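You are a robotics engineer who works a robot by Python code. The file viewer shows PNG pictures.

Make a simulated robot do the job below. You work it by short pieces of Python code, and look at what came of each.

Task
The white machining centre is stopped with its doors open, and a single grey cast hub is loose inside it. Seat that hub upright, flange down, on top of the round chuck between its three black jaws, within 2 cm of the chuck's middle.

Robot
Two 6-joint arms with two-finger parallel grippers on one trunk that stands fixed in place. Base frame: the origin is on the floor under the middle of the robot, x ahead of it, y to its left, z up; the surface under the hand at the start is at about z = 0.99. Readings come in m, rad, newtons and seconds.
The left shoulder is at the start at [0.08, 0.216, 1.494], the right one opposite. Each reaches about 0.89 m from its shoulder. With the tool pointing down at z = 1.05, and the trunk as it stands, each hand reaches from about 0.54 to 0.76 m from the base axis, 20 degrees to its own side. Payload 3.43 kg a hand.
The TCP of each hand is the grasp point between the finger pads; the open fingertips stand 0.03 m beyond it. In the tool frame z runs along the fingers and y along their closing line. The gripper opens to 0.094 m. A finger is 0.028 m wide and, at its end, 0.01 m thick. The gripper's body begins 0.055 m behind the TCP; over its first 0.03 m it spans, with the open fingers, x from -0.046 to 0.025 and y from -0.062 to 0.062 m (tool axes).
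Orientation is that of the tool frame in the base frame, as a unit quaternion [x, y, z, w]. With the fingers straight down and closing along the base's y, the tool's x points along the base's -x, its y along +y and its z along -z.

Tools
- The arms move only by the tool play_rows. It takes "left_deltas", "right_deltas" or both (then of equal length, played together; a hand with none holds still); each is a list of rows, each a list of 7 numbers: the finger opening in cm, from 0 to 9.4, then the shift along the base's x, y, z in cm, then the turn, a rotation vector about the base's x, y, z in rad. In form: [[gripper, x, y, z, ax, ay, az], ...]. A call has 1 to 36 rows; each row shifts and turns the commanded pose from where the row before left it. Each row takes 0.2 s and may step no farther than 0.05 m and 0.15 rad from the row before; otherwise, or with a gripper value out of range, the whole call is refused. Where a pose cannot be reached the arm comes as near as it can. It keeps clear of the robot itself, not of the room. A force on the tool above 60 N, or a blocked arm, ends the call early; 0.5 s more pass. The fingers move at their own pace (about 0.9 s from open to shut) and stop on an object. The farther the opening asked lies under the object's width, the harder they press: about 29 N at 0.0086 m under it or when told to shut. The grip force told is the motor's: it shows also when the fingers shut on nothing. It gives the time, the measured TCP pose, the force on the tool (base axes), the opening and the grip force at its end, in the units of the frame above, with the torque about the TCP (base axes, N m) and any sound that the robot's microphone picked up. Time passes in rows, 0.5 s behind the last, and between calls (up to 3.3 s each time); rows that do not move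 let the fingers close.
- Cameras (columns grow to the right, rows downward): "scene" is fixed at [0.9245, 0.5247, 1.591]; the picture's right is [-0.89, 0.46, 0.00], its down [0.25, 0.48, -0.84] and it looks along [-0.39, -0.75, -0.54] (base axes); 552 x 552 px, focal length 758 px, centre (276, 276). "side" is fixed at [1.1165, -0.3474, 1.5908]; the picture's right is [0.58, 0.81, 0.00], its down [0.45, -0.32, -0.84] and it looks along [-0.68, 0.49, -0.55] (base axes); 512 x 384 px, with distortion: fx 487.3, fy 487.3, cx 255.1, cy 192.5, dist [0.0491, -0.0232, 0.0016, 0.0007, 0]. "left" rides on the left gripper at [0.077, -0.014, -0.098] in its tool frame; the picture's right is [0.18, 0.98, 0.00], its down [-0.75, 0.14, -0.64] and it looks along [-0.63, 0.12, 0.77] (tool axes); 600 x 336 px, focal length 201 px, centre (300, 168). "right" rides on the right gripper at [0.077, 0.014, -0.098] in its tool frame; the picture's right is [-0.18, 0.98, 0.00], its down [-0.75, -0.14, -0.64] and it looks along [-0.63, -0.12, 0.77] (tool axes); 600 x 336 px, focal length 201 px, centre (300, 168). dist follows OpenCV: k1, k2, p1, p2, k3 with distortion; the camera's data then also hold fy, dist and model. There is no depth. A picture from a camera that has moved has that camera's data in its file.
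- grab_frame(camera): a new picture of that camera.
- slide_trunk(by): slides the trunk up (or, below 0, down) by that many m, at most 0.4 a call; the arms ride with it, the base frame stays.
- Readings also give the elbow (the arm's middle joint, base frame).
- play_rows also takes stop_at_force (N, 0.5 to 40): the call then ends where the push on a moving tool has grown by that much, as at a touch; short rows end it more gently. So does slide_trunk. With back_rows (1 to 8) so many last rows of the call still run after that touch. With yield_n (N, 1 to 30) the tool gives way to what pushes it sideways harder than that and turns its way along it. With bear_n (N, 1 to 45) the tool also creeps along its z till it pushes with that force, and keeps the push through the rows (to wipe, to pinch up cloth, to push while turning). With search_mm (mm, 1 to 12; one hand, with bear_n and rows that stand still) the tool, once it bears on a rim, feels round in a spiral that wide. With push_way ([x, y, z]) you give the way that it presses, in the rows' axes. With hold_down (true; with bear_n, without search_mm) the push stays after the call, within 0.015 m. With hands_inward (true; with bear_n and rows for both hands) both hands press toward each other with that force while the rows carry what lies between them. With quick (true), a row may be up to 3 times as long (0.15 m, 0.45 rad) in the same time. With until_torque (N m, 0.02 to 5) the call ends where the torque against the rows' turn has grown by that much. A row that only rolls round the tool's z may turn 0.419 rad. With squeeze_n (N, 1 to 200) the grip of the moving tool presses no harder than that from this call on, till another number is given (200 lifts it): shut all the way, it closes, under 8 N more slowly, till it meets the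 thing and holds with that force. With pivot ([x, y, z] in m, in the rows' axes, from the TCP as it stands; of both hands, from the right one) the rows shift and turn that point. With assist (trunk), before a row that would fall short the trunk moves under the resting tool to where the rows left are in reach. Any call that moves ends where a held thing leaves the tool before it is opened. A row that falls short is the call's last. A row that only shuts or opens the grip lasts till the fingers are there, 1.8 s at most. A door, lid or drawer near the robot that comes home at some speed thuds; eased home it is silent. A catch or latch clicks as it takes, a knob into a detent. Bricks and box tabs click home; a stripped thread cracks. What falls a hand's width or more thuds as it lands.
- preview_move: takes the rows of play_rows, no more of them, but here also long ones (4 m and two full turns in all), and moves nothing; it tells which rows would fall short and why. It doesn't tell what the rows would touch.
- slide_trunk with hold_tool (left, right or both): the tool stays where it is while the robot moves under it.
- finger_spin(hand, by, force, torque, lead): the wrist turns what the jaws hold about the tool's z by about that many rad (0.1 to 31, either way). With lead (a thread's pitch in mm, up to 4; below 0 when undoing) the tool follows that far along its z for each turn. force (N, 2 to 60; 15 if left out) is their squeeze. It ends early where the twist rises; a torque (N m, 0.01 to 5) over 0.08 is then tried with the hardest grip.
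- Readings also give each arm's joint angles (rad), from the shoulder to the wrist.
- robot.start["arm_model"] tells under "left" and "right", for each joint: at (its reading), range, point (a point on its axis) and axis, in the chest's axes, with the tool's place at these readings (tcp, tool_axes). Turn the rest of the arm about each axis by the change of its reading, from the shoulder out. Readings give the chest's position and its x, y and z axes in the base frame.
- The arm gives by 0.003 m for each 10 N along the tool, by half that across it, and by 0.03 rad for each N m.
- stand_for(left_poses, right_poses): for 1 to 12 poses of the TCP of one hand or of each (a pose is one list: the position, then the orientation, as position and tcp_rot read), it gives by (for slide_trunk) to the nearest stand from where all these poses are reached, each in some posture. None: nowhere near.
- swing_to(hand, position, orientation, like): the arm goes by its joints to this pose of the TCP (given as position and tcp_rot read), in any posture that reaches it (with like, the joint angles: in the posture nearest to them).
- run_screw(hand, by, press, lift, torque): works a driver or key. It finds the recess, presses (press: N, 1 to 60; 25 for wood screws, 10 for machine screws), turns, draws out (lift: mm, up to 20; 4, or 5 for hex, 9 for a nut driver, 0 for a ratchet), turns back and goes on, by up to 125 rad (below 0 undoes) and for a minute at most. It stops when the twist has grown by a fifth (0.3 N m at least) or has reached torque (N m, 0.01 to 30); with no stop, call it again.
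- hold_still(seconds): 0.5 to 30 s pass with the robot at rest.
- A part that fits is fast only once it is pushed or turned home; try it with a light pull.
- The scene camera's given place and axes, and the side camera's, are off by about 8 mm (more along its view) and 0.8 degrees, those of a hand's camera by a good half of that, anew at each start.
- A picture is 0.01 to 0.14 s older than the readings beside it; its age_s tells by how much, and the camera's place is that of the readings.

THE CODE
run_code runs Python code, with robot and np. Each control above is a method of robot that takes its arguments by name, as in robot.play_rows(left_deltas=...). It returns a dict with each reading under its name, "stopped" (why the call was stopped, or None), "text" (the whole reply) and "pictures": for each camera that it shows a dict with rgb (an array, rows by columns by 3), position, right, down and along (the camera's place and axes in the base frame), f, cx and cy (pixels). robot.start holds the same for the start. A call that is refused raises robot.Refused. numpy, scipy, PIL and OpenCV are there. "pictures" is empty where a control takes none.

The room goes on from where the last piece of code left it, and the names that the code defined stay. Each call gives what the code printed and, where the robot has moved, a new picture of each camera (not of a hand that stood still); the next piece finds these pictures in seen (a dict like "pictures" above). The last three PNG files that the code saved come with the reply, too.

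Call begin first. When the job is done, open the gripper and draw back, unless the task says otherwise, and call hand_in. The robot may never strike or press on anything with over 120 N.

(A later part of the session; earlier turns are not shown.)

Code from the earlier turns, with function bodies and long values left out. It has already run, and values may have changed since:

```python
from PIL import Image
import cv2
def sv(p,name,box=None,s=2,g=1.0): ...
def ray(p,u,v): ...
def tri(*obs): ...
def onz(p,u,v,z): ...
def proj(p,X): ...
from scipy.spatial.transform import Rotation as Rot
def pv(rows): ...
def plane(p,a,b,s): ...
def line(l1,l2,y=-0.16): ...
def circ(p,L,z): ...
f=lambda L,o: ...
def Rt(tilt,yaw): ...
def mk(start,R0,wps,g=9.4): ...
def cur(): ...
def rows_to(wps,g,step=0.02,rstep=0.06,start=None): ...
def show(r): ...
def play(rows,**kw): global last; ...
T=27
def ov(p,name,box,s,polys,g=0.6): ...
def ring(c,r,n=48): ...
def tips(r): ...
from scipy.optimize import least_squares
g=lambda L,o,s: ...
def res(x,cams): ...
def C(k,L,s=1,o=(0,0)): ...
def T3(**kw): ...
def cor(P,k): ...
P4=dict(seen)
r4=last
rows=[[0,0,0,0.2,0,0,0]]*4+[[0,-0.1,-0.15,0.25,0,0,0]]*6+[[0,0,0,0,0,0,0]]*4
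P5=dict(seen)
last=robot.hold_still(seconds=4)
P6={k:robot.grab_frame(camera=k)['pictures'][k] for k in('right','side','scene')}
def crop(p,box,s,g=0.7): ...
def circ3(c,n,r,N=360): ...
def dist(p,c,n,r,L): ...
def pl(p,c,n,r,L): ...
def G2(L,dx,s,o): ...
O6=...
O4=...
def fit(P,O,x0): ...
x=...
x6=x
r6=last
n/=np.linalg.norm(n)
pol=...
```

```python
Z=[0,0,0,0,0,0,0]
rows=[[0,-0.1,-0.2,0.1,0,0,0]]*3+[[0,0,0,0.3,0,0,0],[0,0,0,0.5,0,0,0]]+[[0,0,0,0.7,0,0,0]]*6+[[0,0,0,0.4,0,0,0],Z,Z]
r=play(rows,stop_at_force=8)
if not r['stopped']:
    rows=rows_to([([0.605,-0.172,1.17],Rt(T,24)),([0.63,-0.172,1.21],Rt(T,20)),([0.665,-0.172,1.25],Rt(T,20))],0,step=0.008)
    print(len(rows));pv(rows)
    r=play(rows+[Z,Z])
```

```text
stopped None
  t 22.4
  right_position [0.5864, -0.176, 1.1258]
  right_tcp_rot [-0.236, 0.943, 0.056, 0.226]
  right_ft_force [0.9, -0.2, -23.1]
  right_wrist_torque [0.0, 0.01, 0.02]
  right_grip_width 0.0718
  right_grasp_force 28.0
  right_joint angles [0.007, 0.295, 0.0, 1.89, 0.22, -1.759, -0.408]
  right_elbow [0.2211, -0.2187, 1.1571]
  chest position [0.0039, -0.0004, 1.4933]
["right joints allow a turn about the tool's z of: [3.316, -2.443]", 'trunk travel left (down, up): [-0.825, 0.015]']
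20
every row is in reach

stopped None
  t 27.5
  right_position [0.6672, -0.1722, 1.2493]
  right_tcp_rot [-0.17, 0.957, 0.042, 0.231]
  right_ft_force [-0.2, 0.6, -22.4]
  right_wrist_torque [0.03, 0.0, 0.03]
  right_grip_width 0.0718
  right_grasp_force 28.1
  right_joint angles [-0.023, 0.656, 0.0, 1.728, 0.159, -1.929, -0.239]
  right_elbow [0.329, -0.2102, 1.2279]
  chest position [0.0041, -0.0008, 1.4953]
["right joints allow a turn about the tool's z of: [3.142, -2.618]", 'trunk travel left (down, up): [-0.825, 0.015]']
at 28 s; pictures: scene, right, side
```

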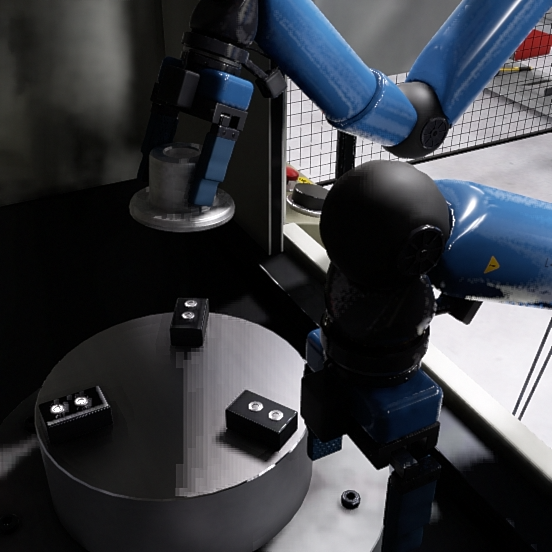

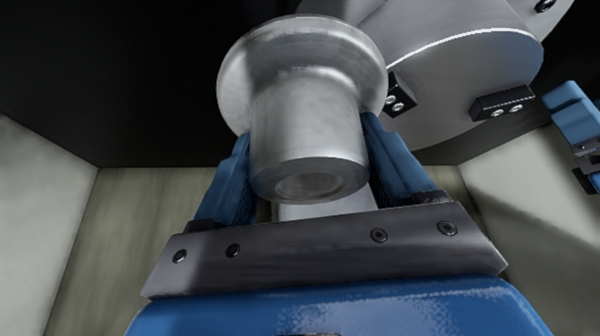

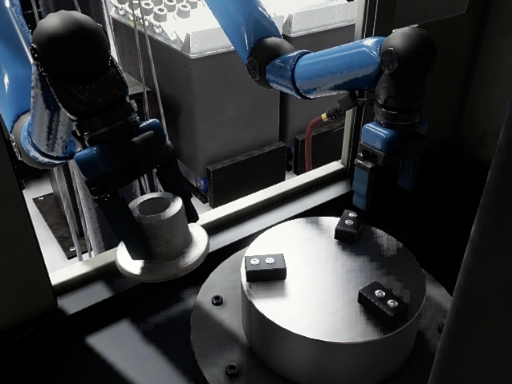

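```python
rows=rows_to([([0.761,0.029,1.247],Rt(23,20))],0,step=0.009)
print(len(rows));pv(rows)
r=play(rows+[Z,Z])
```

```text
25
every row is in reach

stopped None
  t 34.0
  right_position [0.7616, 0.0267, 1.2485]
  right_tcp_rot [-0.168, 0.965, 0.035, 0.197]
  right_ft_force [-0.3, 1.0, -23.7]
  right_wrist_torque [-0.05, 0.01, 0.01]
  right_grip_width 0.0717
  right_grasp_force 27.3
  right_joint angles [-0.346, 1.051, 0.0, 0.93, -0.002, -1.574, 0.002]
  right_elbow [0.3935, -0.1035, 1.3455]
  chest position [0.0049, 0.0002, 1.4934]
["right joints allow a turn about the tool's z of: [2.967, -2.967]", 'trunk travel left (down, up): [-0.825, 0.015]']
at 34 s; pictures: scene, right, side
```

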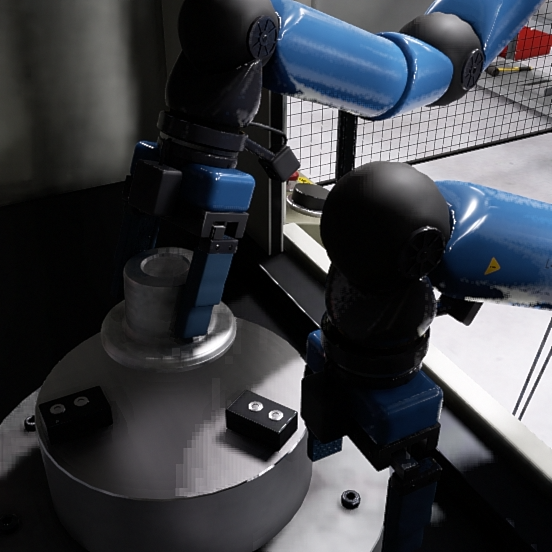

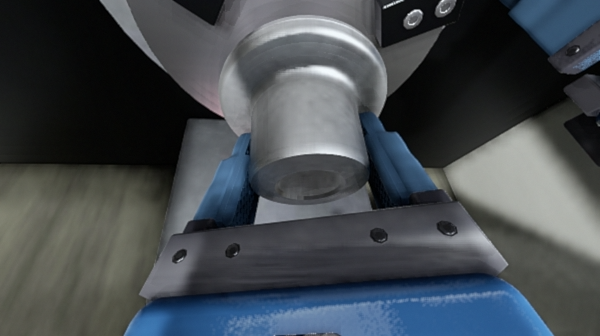

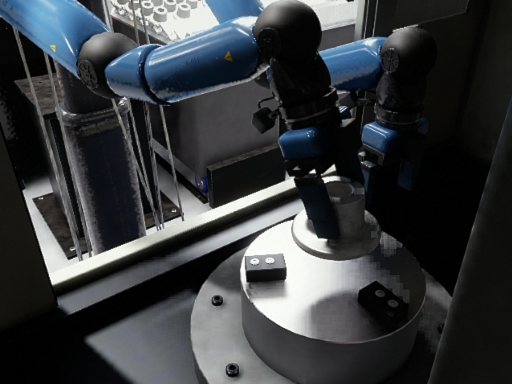

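```python
P7=dict(seen);r7=last
R6=Rot.from_quat(r6['right_tcp_rot']);n6=np.array([x6[3],x6[4],1]);n6/=np.linalg.norm(n6)
c_t=R6.inv().apply(x6[:3]-r6['right_position']);n_t=R6.inv().apply(n6)
def hubpose(r):
    R=Rot.from_quat(r['right_tcp_rot']);return np.array(r['right_position'])+R.apply(c_t),R.apply(n_t)
c,n=hubpose(r7);print(c,n,c-0.074*n)
CC=np.array([0.763,0.0295,1.134])
def hubpol(c,n): return [(circ3(c,n,0.0335),(255,0,0)),(circ3(c-0.06*n,n,0.0575),(0,255,0)),(circ3(c-0.074*n,n,0.056),(0,255,255))]
pol=hubpol(c,n)+[(ring(CC,0.125,100),(255,255,0)),(ring(CC,0.058,100),(255,0,255))]
ov(cor(P7,'side'),'a.png',(230,160,440,350),5,pol,0.6)
ov(cor(P7,'scene'),'b.png',(20,230,330,510),4,pol,0.6)
ov(cor(P7,'right'),'c.png',(90,0,480,220),3,pol,0.6)
```

```text
[0.7643728  0.02479024 1.26487378] [ 0.00123086 -0.02209317  0.99975516] [0.76428171 0.02642514 1.19089189]
at 34 s; pictures: a.png, b.png, c.png
```

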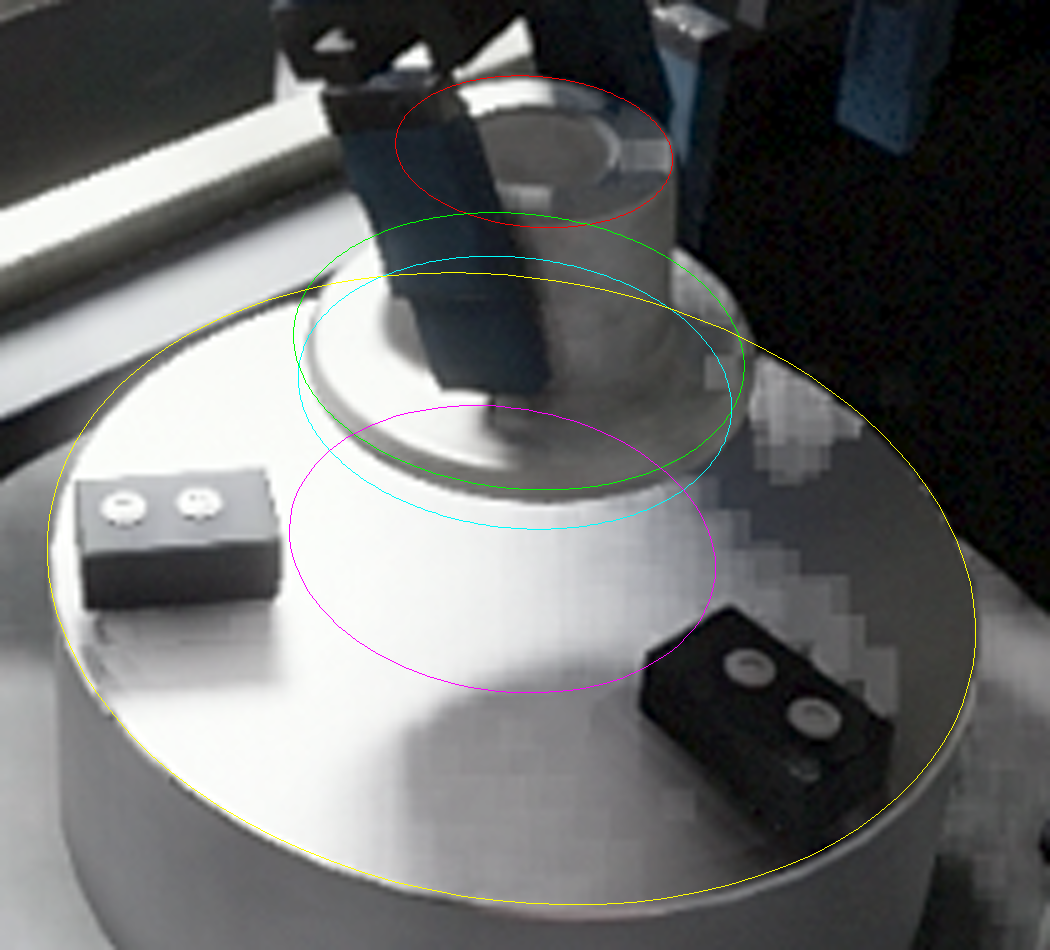

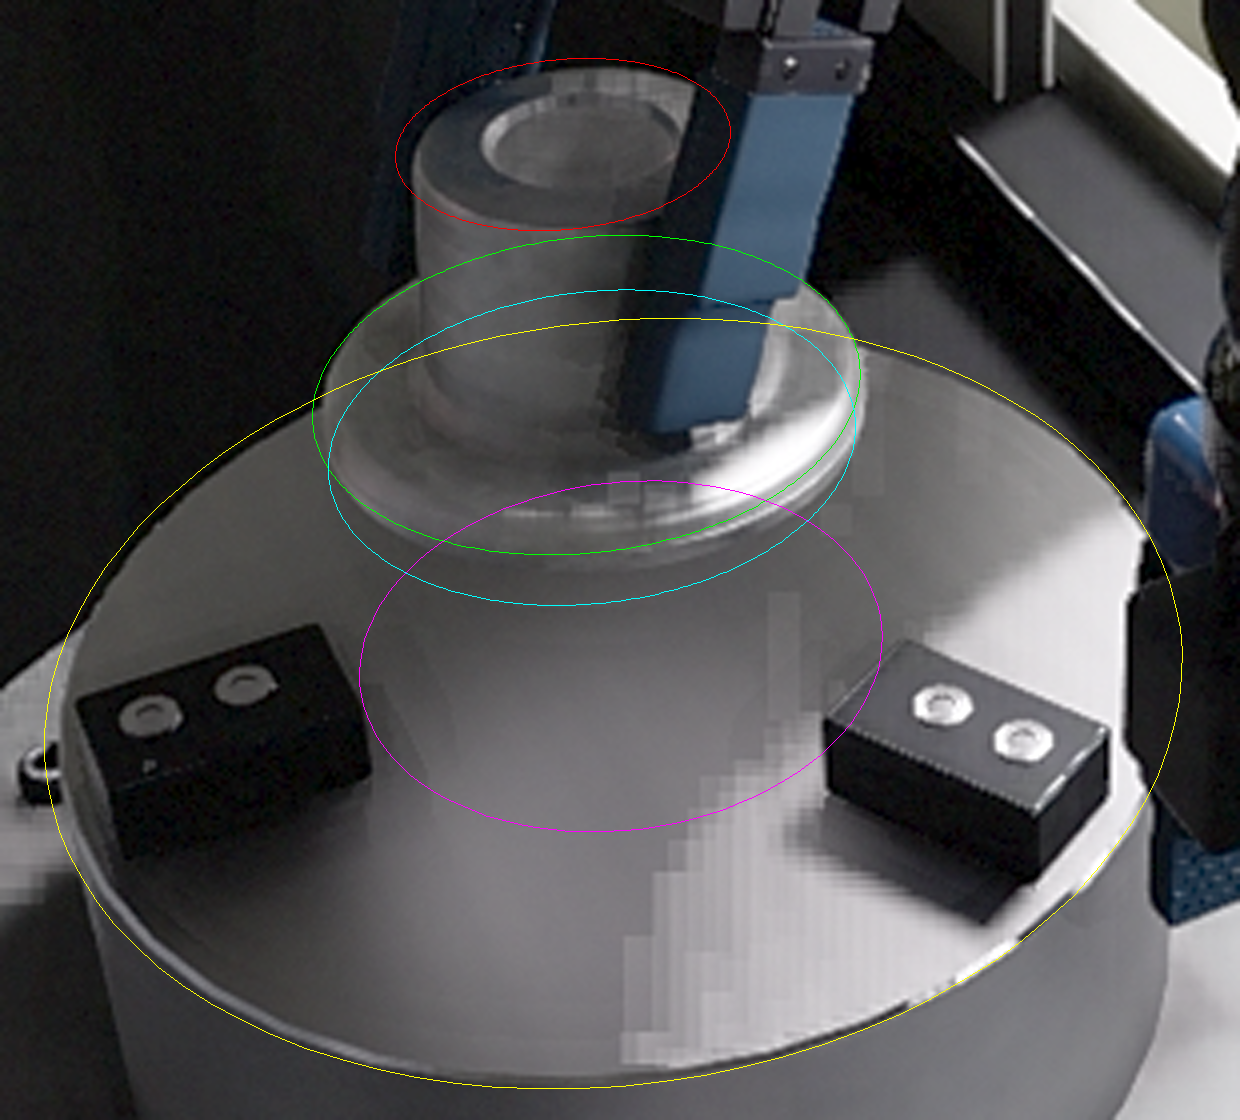

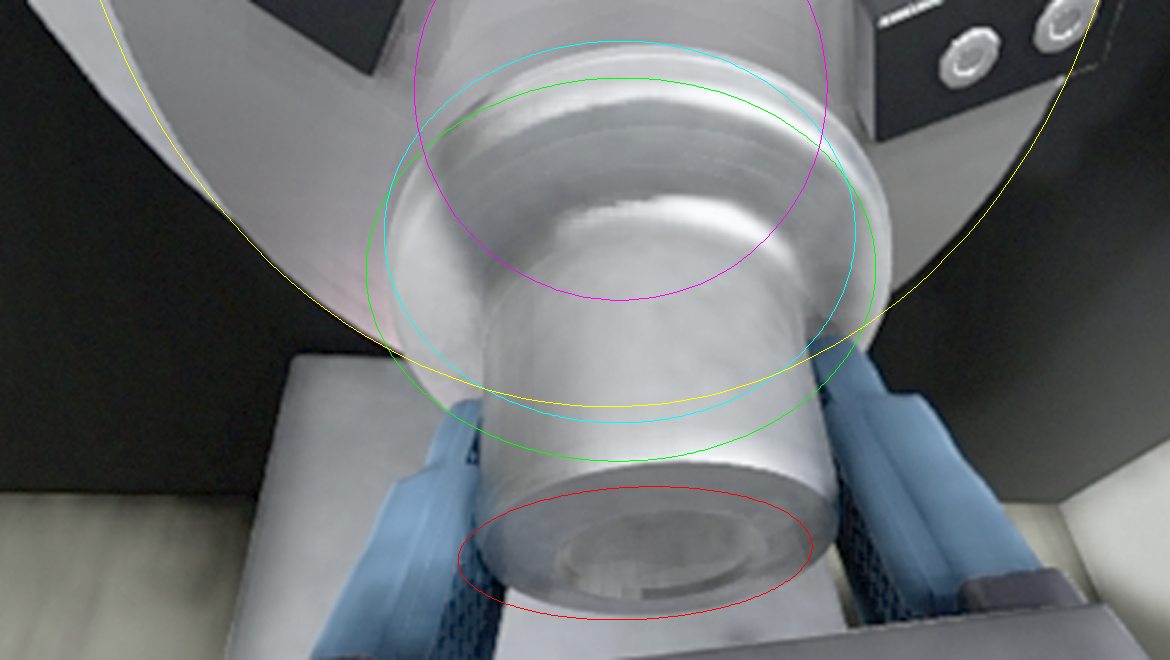

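```python
sv(P7['side'],'a.png',(280,160,400,270),9,0.6)
sv(P7['scene'],'b.png',(90,230,250,385),7,0.6)
sv(P7['right'],'c.png',(205,0,405,215),5,0.7)
```

```text
at 34 s; pictures: a.png, b.png, c.png
```

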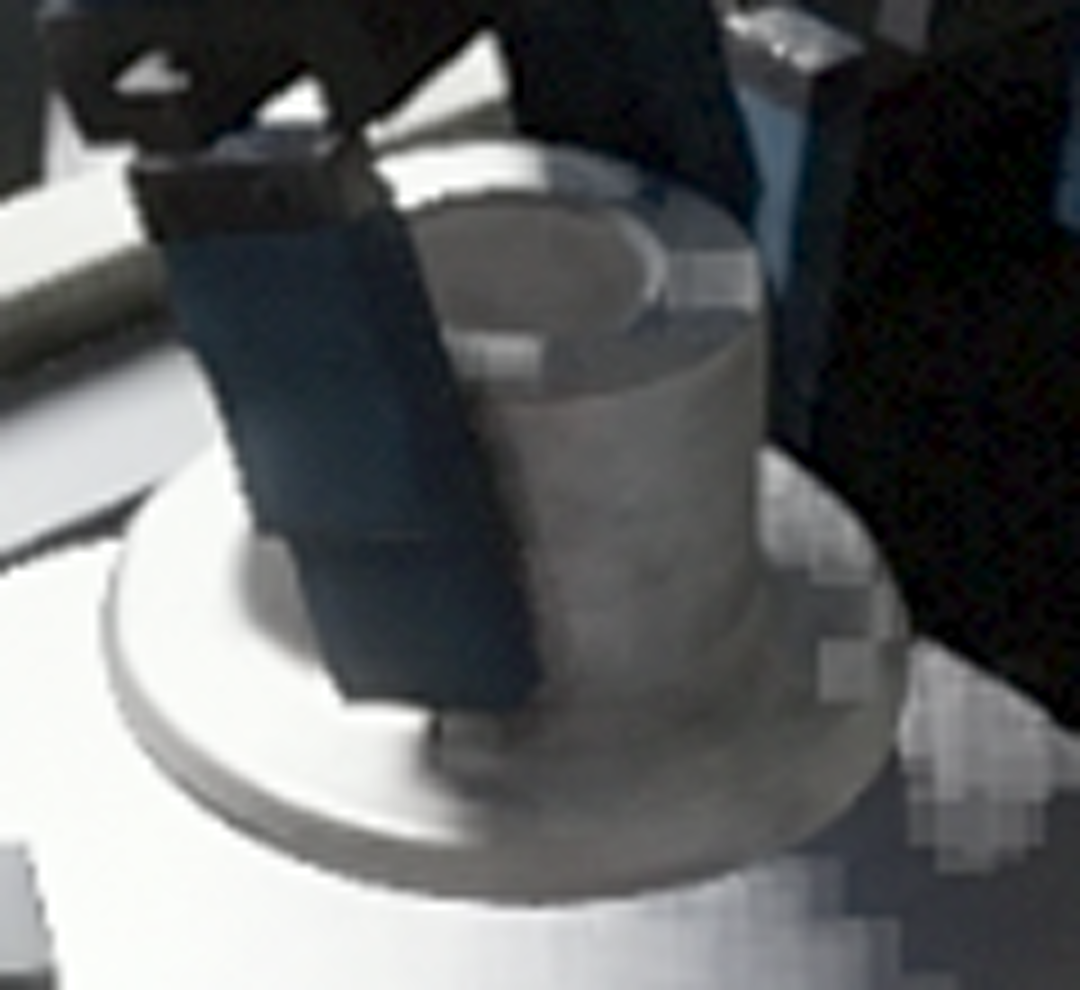

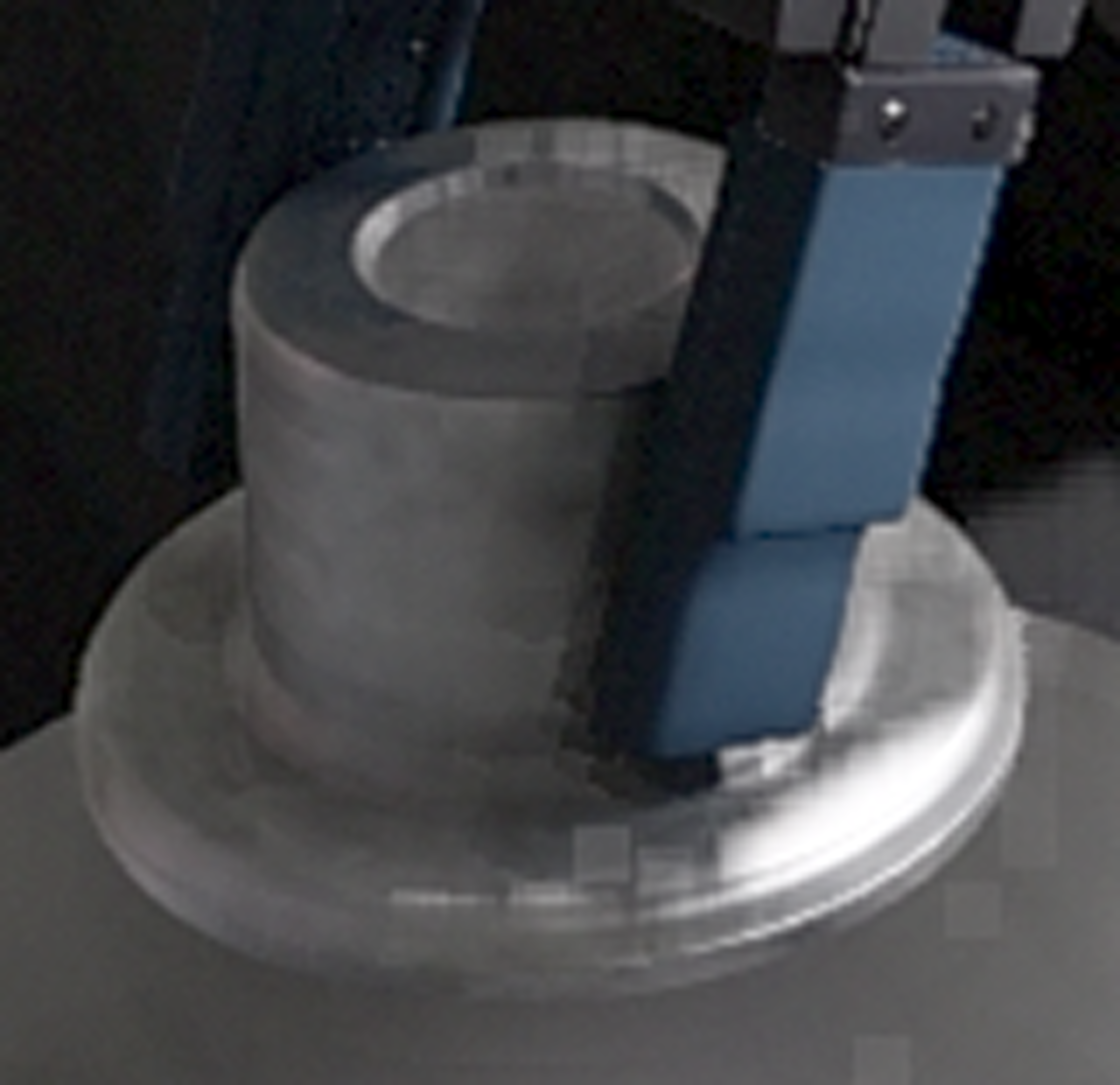

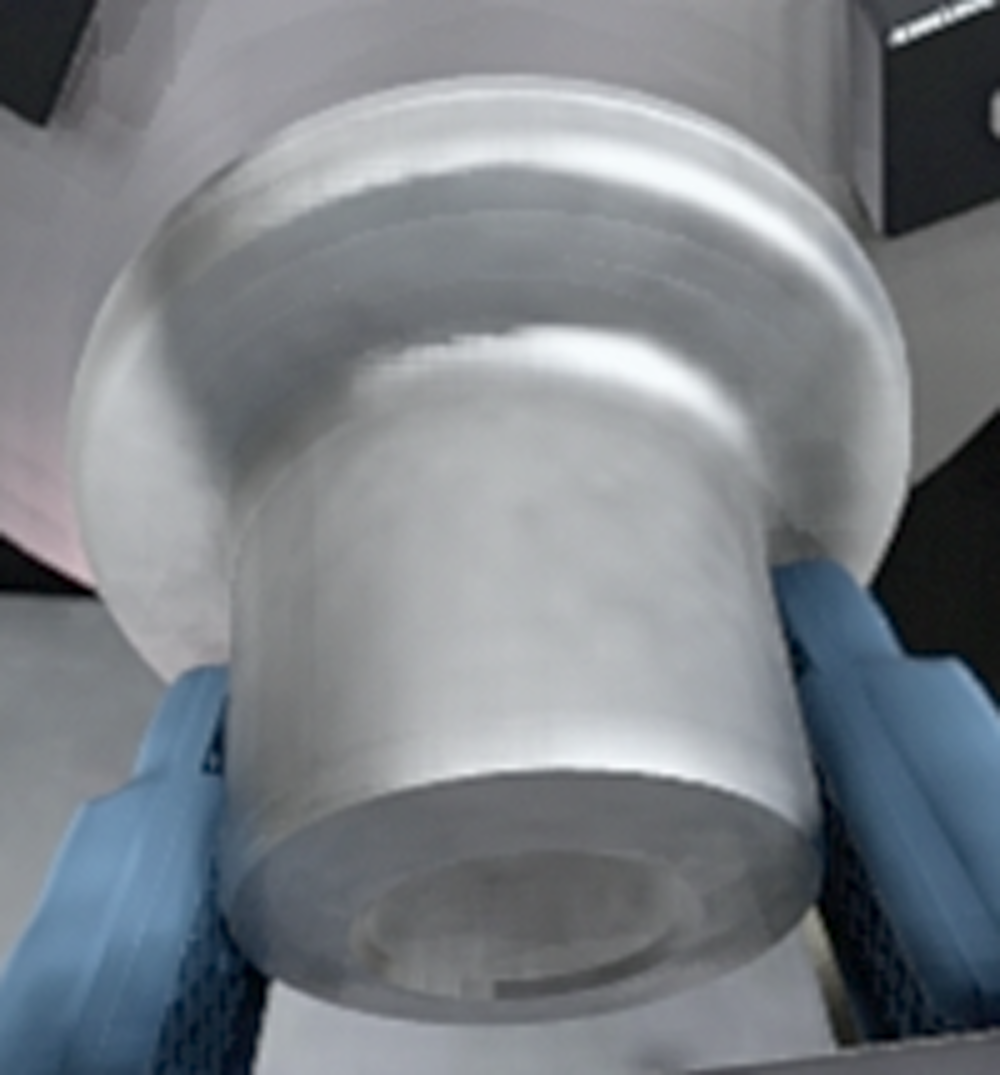

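```python
O7={'side':dict(t=g([(385,158),(450,143),(530,140),(620,155),(700,190),(750,240),(760,295),(720,348),(640,388),(540,402)],(280,160),9),
 f=g([(105,600),(125,525),(165,480),(215,440),(770,447),(850,510),(900,590)],(280,160),9),
 b=g([(130,700),(200,785),(320,865),(450,900),(560,903),(680,888),(800,840),(875,765)],(280,160),9)),
'scene':dict(t=g([(243,280),(275,210),(350,160),(460,125),(570,117),(680,130),(722,145),(280,340),(370,385),(500,398),(650,385)],(90,230),7),
 f=g([(78,700),(100,620),(160,545),(240,490),(920,497),(985,565),(1015,620)],(90,230),7),
 b=g([(110,850),(200,930),(330,980),(480,1000),(640,990),(800,935),(920,855),(1005,760)],(90,230),7)),
'right':dict(t=g([(230,915),(280,855),(390,795),(550,768),(700,785),(800,830),(818,865),(770,940),(650,1003),(490,1025),(340,1005),(250,960)],(205,0),5),
 f=g([(70,440),(85,550),(160,675),(912,420),(900,530),(875,585)],(205,0),5),
 b=g([(270,138),(380,92),(510,75),(640,92),(750,145)],(205,0),5))}
def f7(x,cams,free):
    c=x[:3];n=np.array([x[3],x[4],1]);n/=np.linalg.norm(n);o=[]
    for k in cams:
        p=cor(P7,k);O=O7[k];cc=c+(x[9:12] if k=='right' else 0)
        o+=pl(p,cc,n,x[5],O['t'])+pl(p,cc-0.06*n,n,x[6],O['f'])+pl(p,cc-x[7]*n,n,x[8],O['b'])
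    return o+list(x[9:12]*0.1)+[0.5*(x[6]-x[8])]
for cams in(['side','scene'],['side','scene','right']):
    s=least_squares(f7,[*c,0,0,0.0335,0.057,0.07,0.057,0,0,0],args=(cams,1));x=s.x
    n7=np.array([x[3],x[4],1]);n7/=np.linalg.norm(n7)
    print(x.round(4),np.std(s.fun).round(5),np.degrees(x[3:5]).round(1),'bottom',(x[:3]-x[7]*n7).round(4))
x7=x
# jaw top inner corners
for nm,k,L,s_,o in(('A side','side',[(263,470),(280,538)],5,(230,160)),('C side','side',[(645,655),(728,605)],5,(230,160)),('C scene','scene',[(318,625),(360,705)],4,(20,230)),('B scene','scene',[(825,718),(905,642)],4,(20,230))):
    W=np.array([onz(cor(P7,k),u,v,1.154) for u,v in g(L,o,s_)]);print(nm,W.mean(0).round(4),np.linalg.norm(W.mean(0)[:2]-CC[:2]).round(4))
```

```text
[ 0.7638  0.0264  1.2649 -0.0215 -0.037   0.0323  0.0581  0.0651  0.0561
  0.      0.      0.    ] 0.00104 [-1.2 -2.1] bottom [0.7652 0.0288 1.1998]
[ 7.6330e-01  2.6600e-02  1.2647e+00 -3.0900e-02 -3.2200e-02  3.2600e-02
  5.8300e-02  6.4800e-02  5.6400e-02 -3.4000e-03  1.4000e-03 -6.0000e-04] 0.00101 [-1.8 -1.8] bottom [0.7653 0.0286 1.1999]
A side [ 0.7325 -0.0275  1.154 ] 0.0647
C side [0.8305 0.0282 1.154 ] 0.0676
C scene [0.8259 0.0293 1.154 ] 0.0629
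B scene [0.7288 0.0853 1.154 ] 0.0654
at 34 s; pictures: none, as the robot has not moved
```

```python
rows=[[0,-0.2/4,0,0,-0.02/4,0.03/4,0]]*4
r=play(rows+[Z],pivot=[0.003,0.001,-0.05])
r=play([[0,0,0,-0.5,0,0,0]]*7+[Z,Z],stop_at_force=6)
```

```text
stopped None
  t 35.7
  right_position [0.761, 0.029, 1.248]
  right_tcp_rot [-0.169, 0.969, 0.027, 0.18]
  right_ft_force [0.5, -0.5, -23.0]
  right_wrist_torque [-0.11, 0.05, -0.01]
  right_grip_width 0.0714
  right_grasp_force 26.6
  right_joint angles [-0.349, 1.087, 0.0, 0.866, -0.01, -1.585, 0.002]
  right_elbow [0.3985, -0.0986, 1.3582]
  chest position [0.0049, 0.0003, 1.4934]
["right joints allow a turn about the tool's z of: [2.967, -2.967]", 'trunk travel left (down, up): [-0.825, 0.015]']
stopped None
  t 37.6
  right_position [0.7612, 0.0294, 1.2137]
  right_tcp_rot [-0.169, 0.969, 0.027, 0.179]
  right_ft_force [-1.2, -0.1, -22.1]
  right_wrist_torque [-0.02, 0.05, -0.02]
  right_grip_width 0.071
  right_grasp_force 25.3
  right_joint angles [-0.351, 1.051, 0.0, 0.829, -0.01, -1.513, 0.003]
  right_elbow [0.3911, -0.0987, 1.3476]
  chest position [0.0051, 0.0004, 1.4934]
["right joints allow a turn about the tool's z of: [2.967, -2.967]", 'trunk travel left (down, up): [-0.825, 0.015]']
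at 38 s; pictures: scene, right, side
```

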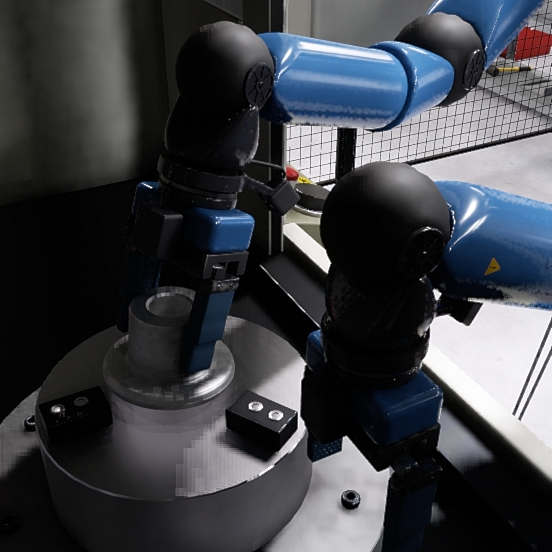

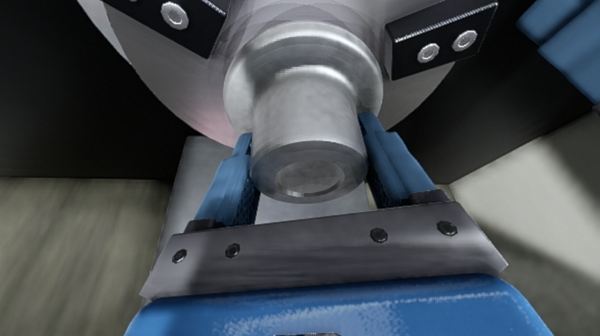

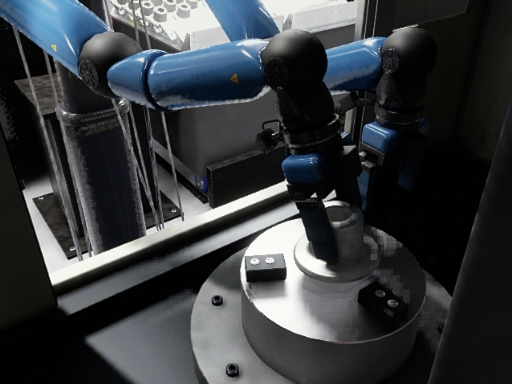

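```python
P8=dict(seen);r8=last
sv(P8['side'],'a.png',(280,185,400,295),9,0.6)
sv(P8['scene'],'b.png',(90,270,250,425),7,0.6)
sv(P8['right'],'c.png',(205,0,405,215),5,0.7)
```

```text
at 38 s; pictures: a.png, b.png, c.png
```

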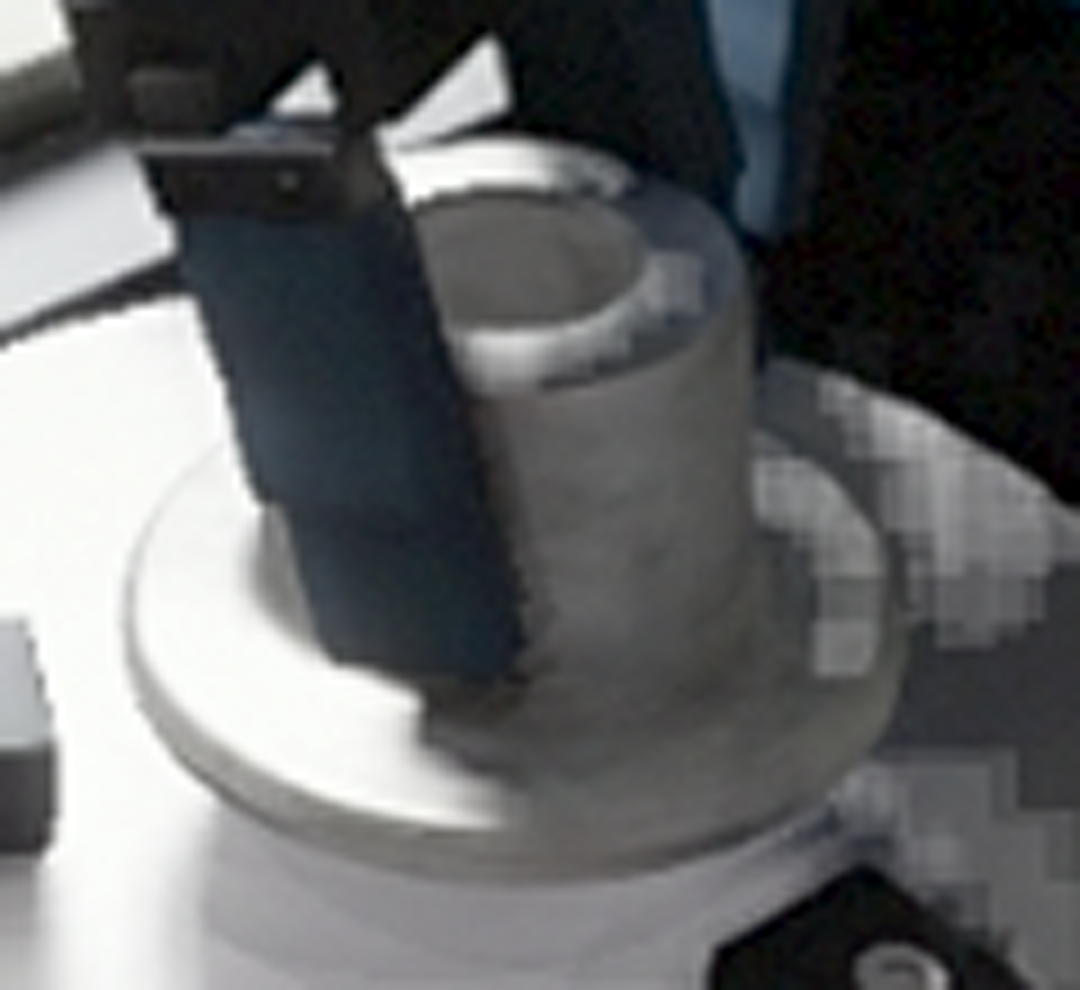

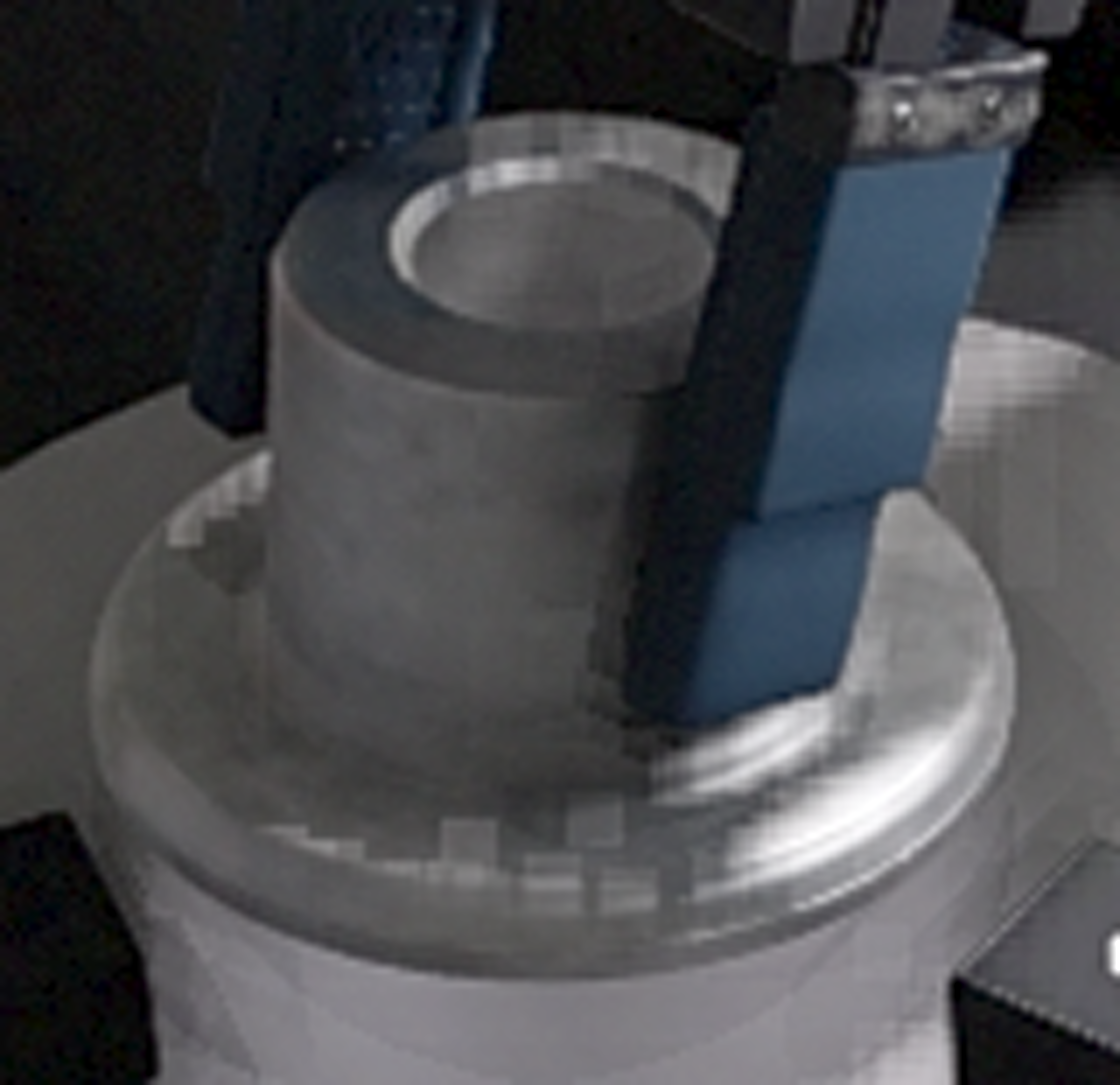

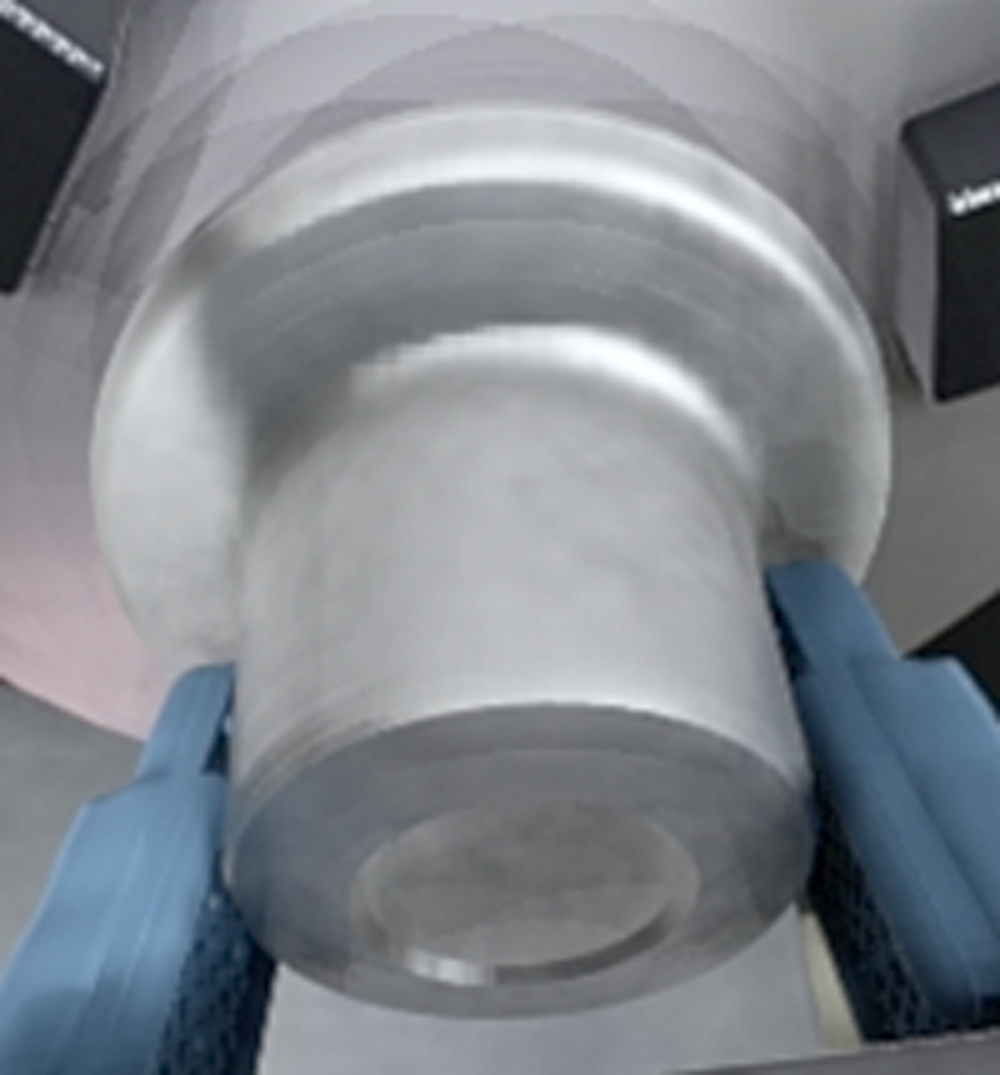

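```python
O8={'side':dict(t=g([(390,152),(450,138),(520,135),(610,153),(690,190),(735,240),(735,290),(690,348),(620,378),(540,393)],(280,185),9),
 f=g([(125,605),(140,530),(180,475),(225,435),(760,425),(840,480),(895,560)],(280,185),9),
 b=g([(150,700),(220,795),(320,848),(450,880),(560,882),(680,862),(790,815),(875,735)],(280,185),9)),
'scene':dict(t=g([(278,265),(305,200),(380,148),(470,120),(570,110),(680,125),(740,148),(310,325),(400,375),(530,397),(680,388)],(90,270),7),
 f=g([(90,690),(110,600),(170,520),(265,450),(925,490),(985,560),(1012,650)],(90,270),7),
 b=g([(130,830),(220,900),(350,955),(500,980),(640,975),(800,925),(920,850),(995,765)],(90,270),7)),
'right':dict(t=g([(232,870),(280,790),(390,728),(540,703),(690,720),(785,775),(812,835),(770,920),(650,993),(490,1018),(340,995),(255,940)],(205,0),5),
 f=g([(92,460),(105,565),(170,675),(890,440),(882,520),(865,585)],(205,0),5),
 b=g([(290,160),(390,118),(510,103),(630,117),(740,168)],(205,0),5))}
P7_,O7_=P7,O7;P7,O7=P8,O8
for cams in(['side','scene'],['side','scene','right']):
    s=least_squares(f7,[0.763,0.029,1.225,0,0,0.0335,0.057,0.07,0.057,0,0,0],args=(cams,1));x=s.x
    n7=np.array([x[3],x[4],1]);n7/=np.linalg.norm(n7)
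    print(x.round(4),np.std(s.fun).round(5),np.degrees(x[3:5]).round(1),'bottom',(x[:3]-x[7]*n7).round(4))
```

```text
[ 0.7635  0.028   1.2269 -0.0779 -0.0457  0.0325  0.0579  0.0649  0.0565
  0.      0.      0.    ] 0.0011 [-4.5 -2.6] bottom [0.7686 0.031  1.1623]
[ 7.6300e-01  2.8200e-02  1.2267e+00 -8.7600e-02 -3.7400e-02  3.2900e-02
  5.8000e-02  6.4900e-02  5.6600e-02 -3.6000e-03  5.0000e-04 -9.0000e-04] 0.00106 [-5.  -2.1] bottom [0.7687 0.0306 1.1621]
at 38 s; pictures: none, as the robot has not moved
```

```python
rows=[[0,-0.25,-0.08,-0.1,0,0,0]]*2+[[0,0,0,-0.3,0,0,0]]*5+[[0,0,0,-0.15,0,0,0]]*11
r=play(rows,stop_at_force=16)
```

```text
stopped stopped in row 15 (right hand): the force on the tool changed by as much as was asked; the commanded pose now lies on the row's line, as far along as the tool got
  t 41.1
  right_position [0.7561, 0.0282, 1.1961]
  right_tcp_rot [-0.17, 0.969, 0.027, 0.177]
  right_ft_force [0.1, 0.1, -19.4]
  right_wrist_torque [-0.02, 0.16, 0.03]
  right_grip_width 0.071
  right_grasp_force 25.6
  right_joint angles [-0.351, 1.016, 0.0, 0.848, -0.01, -1.499, 0.003]
  right_elbow [0.3891, -0.1032, 1.332]
  chest position [0.0041, -0.0001, 1.4942]
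["right joints allow a turn about the tool's z of: [2.967, -2.967]", 'trunk travel left (down, up): [-0.825, 0.015]', "stopped in row 15 (right hand): the force on the tool changed by as much as was asked; the commanded pose now lies on the row's line, as far along as the tool got"]
at 41 s; pictures: scene, right, side
```

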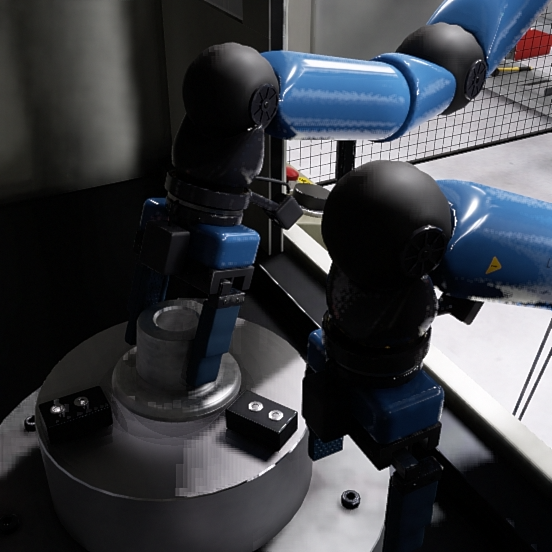

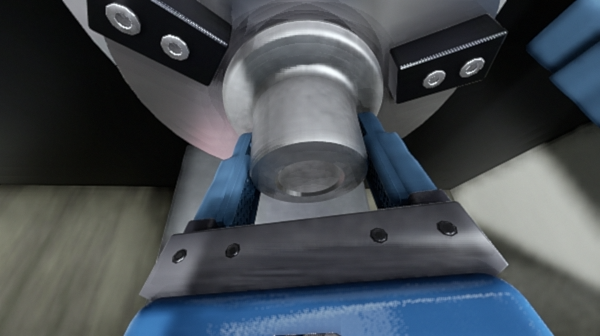

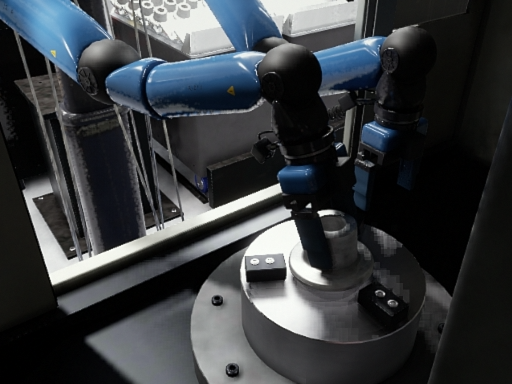

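```python
for i in range(8):
    last=robot.play_rows(right_deltas=[[0,0.02,0,-0.1,0,0,0]]*2+[Z,Z],stop_at_force=22)
    print(last['stopped'],last['right_position'],last['right_ft_force'],last['right_wrist_torque'],last['right_grip_width'],last['right_grasp_force'])
    if last['right_ft_force'][2]>-4 or last['stopped']:break
```

```text
None [0.756, 0.0282, 1.1961] [0.5, -0.1, -15.2] [-0.06, 0.22, -0.01] 0.071 25.1
None [0.7563, 0.0282, 1.1958] [2.9, 2.0, -9.6] [-0.07, 0.31, 0.0] 0.0709 25.7
None [0.7566, 0.0283, 1.1958] [4.0, 1.8, -9.2] [-0.02, 0.33, -0.01] 0.0709 25.9
None [0.7568, 0.0286, 1.1953] [3.8, 1.4, -7.4] [-0.11, 0.31, 0.01] 0.071 25.6
None [0.7567, 0.0288, 1.1943] [2.3, 1.4, -5.4] [-0.15, 0.36, 0.01] 0.071 26.0
None [0.7567, 0.0288, 1.1943] [2.1, 2.6, -1.2] [-0.19, 0.35, -0.09] 0.071 25.7
at 47 s; pictures: scene, side
```

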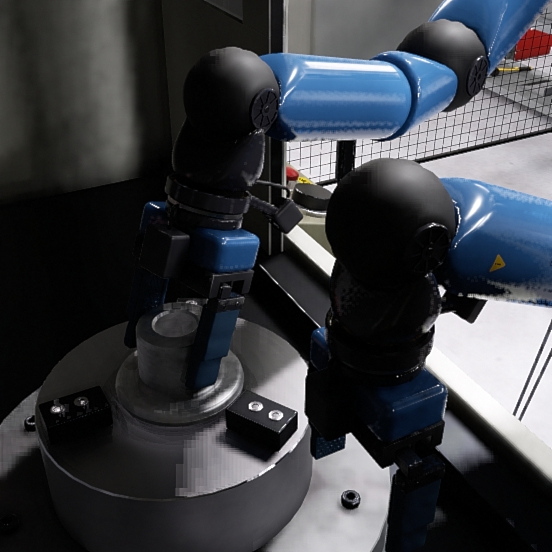

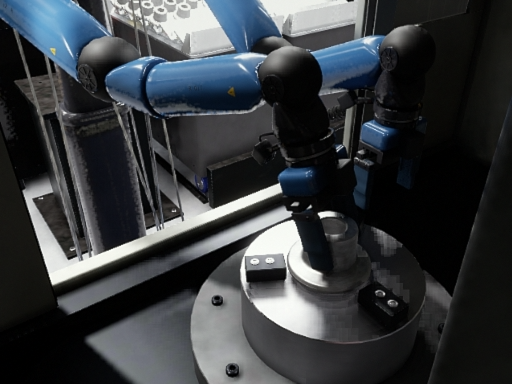

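```python
r=play([[6.8,0,0,0,0,0,0],[7.2,0,0,0,0,0,0],[7.6,0,0,0,0,0,0],[8.2,0,0,0,0,0,0],[8.8,0,0,0,0,0,0],[8.8,0,0,0,0,0,0],[8.8,0,0,0,0,0,0]])
```

```text
stopped None
  t 51.9
  right_position [0.7538, 0.027, 1.1923]
  right_tcp_rot [-0.169, 0.968, 0.027, 0.182]
  right_ft_force [0.1, -0.2, 0.2]
  right_wrist_torque [0.0, 0.01, -0.04]
  right_grip_width 0.0878
  right_grasp_force 0.0
  right_joint angles [-0.349, 1.005, 0.0, 0.846, -0.014, -1.485, 0.002]
  right_elbow [0.3872, -0.105, 1.3309]
  chest position [-0.0004, 0.0006, 1.4937]
["right joints allow a turn about the tool's z of: [2.967, -2.967]", 'trunk travel left (down, up): [-0.825, 0.015]']
at 52 s; pictures: scene, right, side
```

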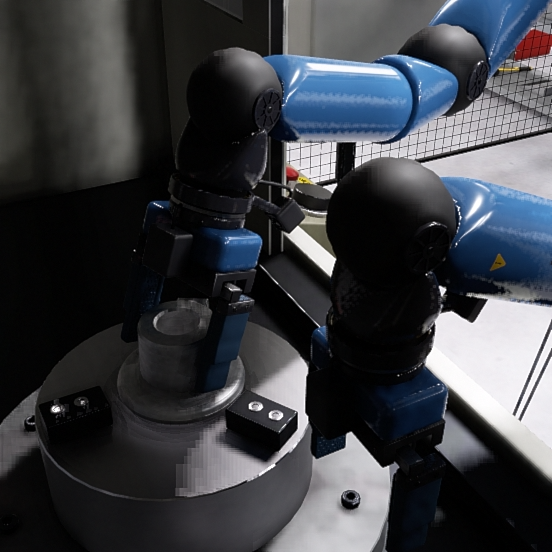

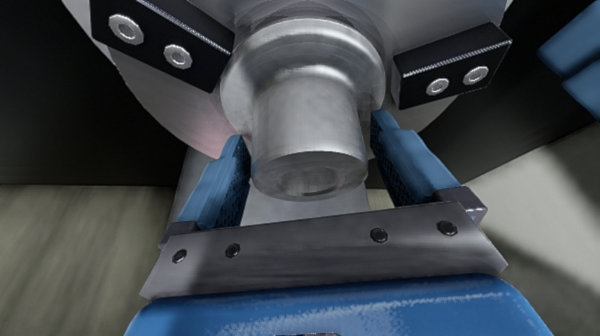

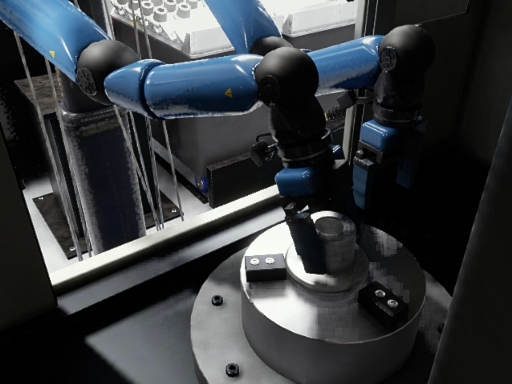

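```python
rows=rows_to([([0.735,0.02,1.245],None),([0.73,0.018,1.275],Rt(27,20))],8.8,step=0.008)
pv(rows)
r=play(rows+[[8.8,0,0,0,0,0,0]],stop_at_force=6)
if not r['stopped']:
    rows=rows_to([([0.68,-0.19,1.265],Rt(27,3))],9.4,step=0.02)
    pv(rows);r=play(rows+[[9.4,0,0,0,0,0,0]]*3)
```

```text
every row is in reach

stopped None
  t 55.7
  right_position [0.7338, 0.0184, 1.2662]
  right_tcp_rot [-0.17, 0.958, 0.038, 0.23]
  right_ft_force [-0.1, 0.4, -0.9]
  right_wrist_torque [-0.02, 0.03, 0.01]
  right_grip_width 0.0878
  right_grasp_force 0.1
  right_joint angles [-0.346, 0.937, 0.0, 1.204, -0.002, -1.672, -0.007]
  right_elbow [0.3762, -0.109, 1.3091]
  chest position [-0.0006, 0.0006, 1.4937]
["right joints allow a turn about the tool's z of: [2.967, -2.967]", 'trunk travel left (down, up): [-0.825, 0.015]']
every row is in reach

stopped None
  t 58.6
  right_position [0.6791, -0.1887, 1.2641]
  right_tcp_rot [-0.023, 0.972, 0.008, 0.233]
  right_ft_force [0.3, -0.1, -0.5]
  right_wrist_torque [0.01, 0.0, 0.02]
  right_grip_width 0.0941
  right_grasp_force 0.1
  right_joint angles [-0.04, 0.698, 0.0, 1.689, 0.01, -1.915, -0.005]
  right_elbow [0.3383, -0.2067, 1.2394]
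  chest position [-0.0005, 0.001, 1.4937]
["right joints allow a turn about the tool's z of: [2.967, -2.967]", 'trunk travel left (down, up): [-0.825, 0.015]']
at 59 s; pictures: scene, right, side
```

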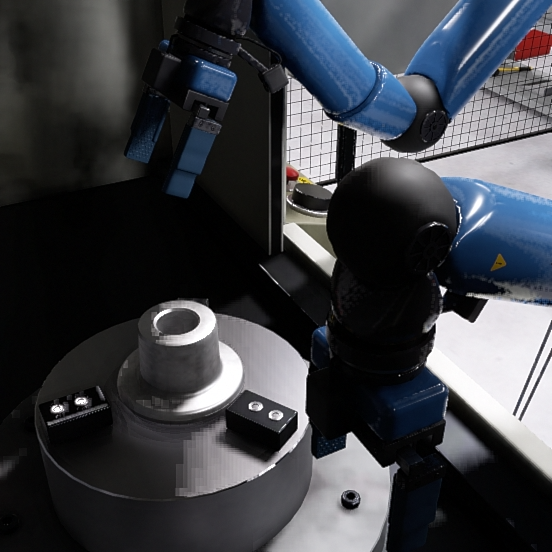

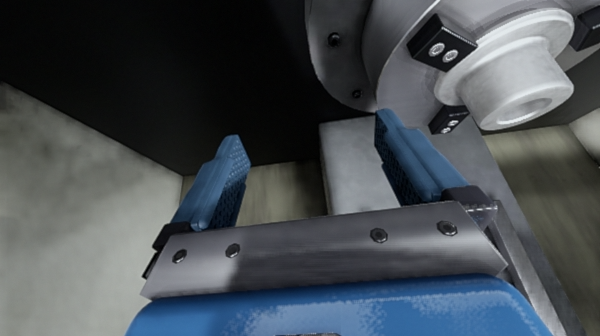

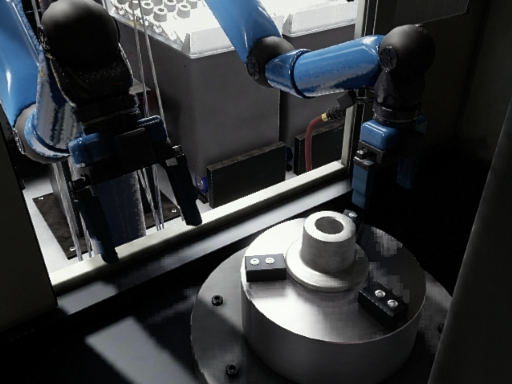

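```python
P9=dict(seen)
ht=T3(scene=(177.5,320),side=(329,226));print('hub top',ht,'offset',(ht[0][:2]-CC[:2]).round(4),'height over chuck',ht[0][2]-CC[2])
sv(P9['side'],'a.png',(235,195,415,325),6,0.6)
sv(P9['scene'],'b.png',(30,285,310,460),4,0.6)
sv(P9['right'],'c.png',(390,0,600,150),5,0.9)
```

```text
hub top (array([0.7557, 0.025 , 1.2055]), [0.0019, 0.0019]) offset [-0.0073 -0.0045] height over chuck 0.07150000000000012
at 59 s; pictures: a.png, b.png, c.png
```

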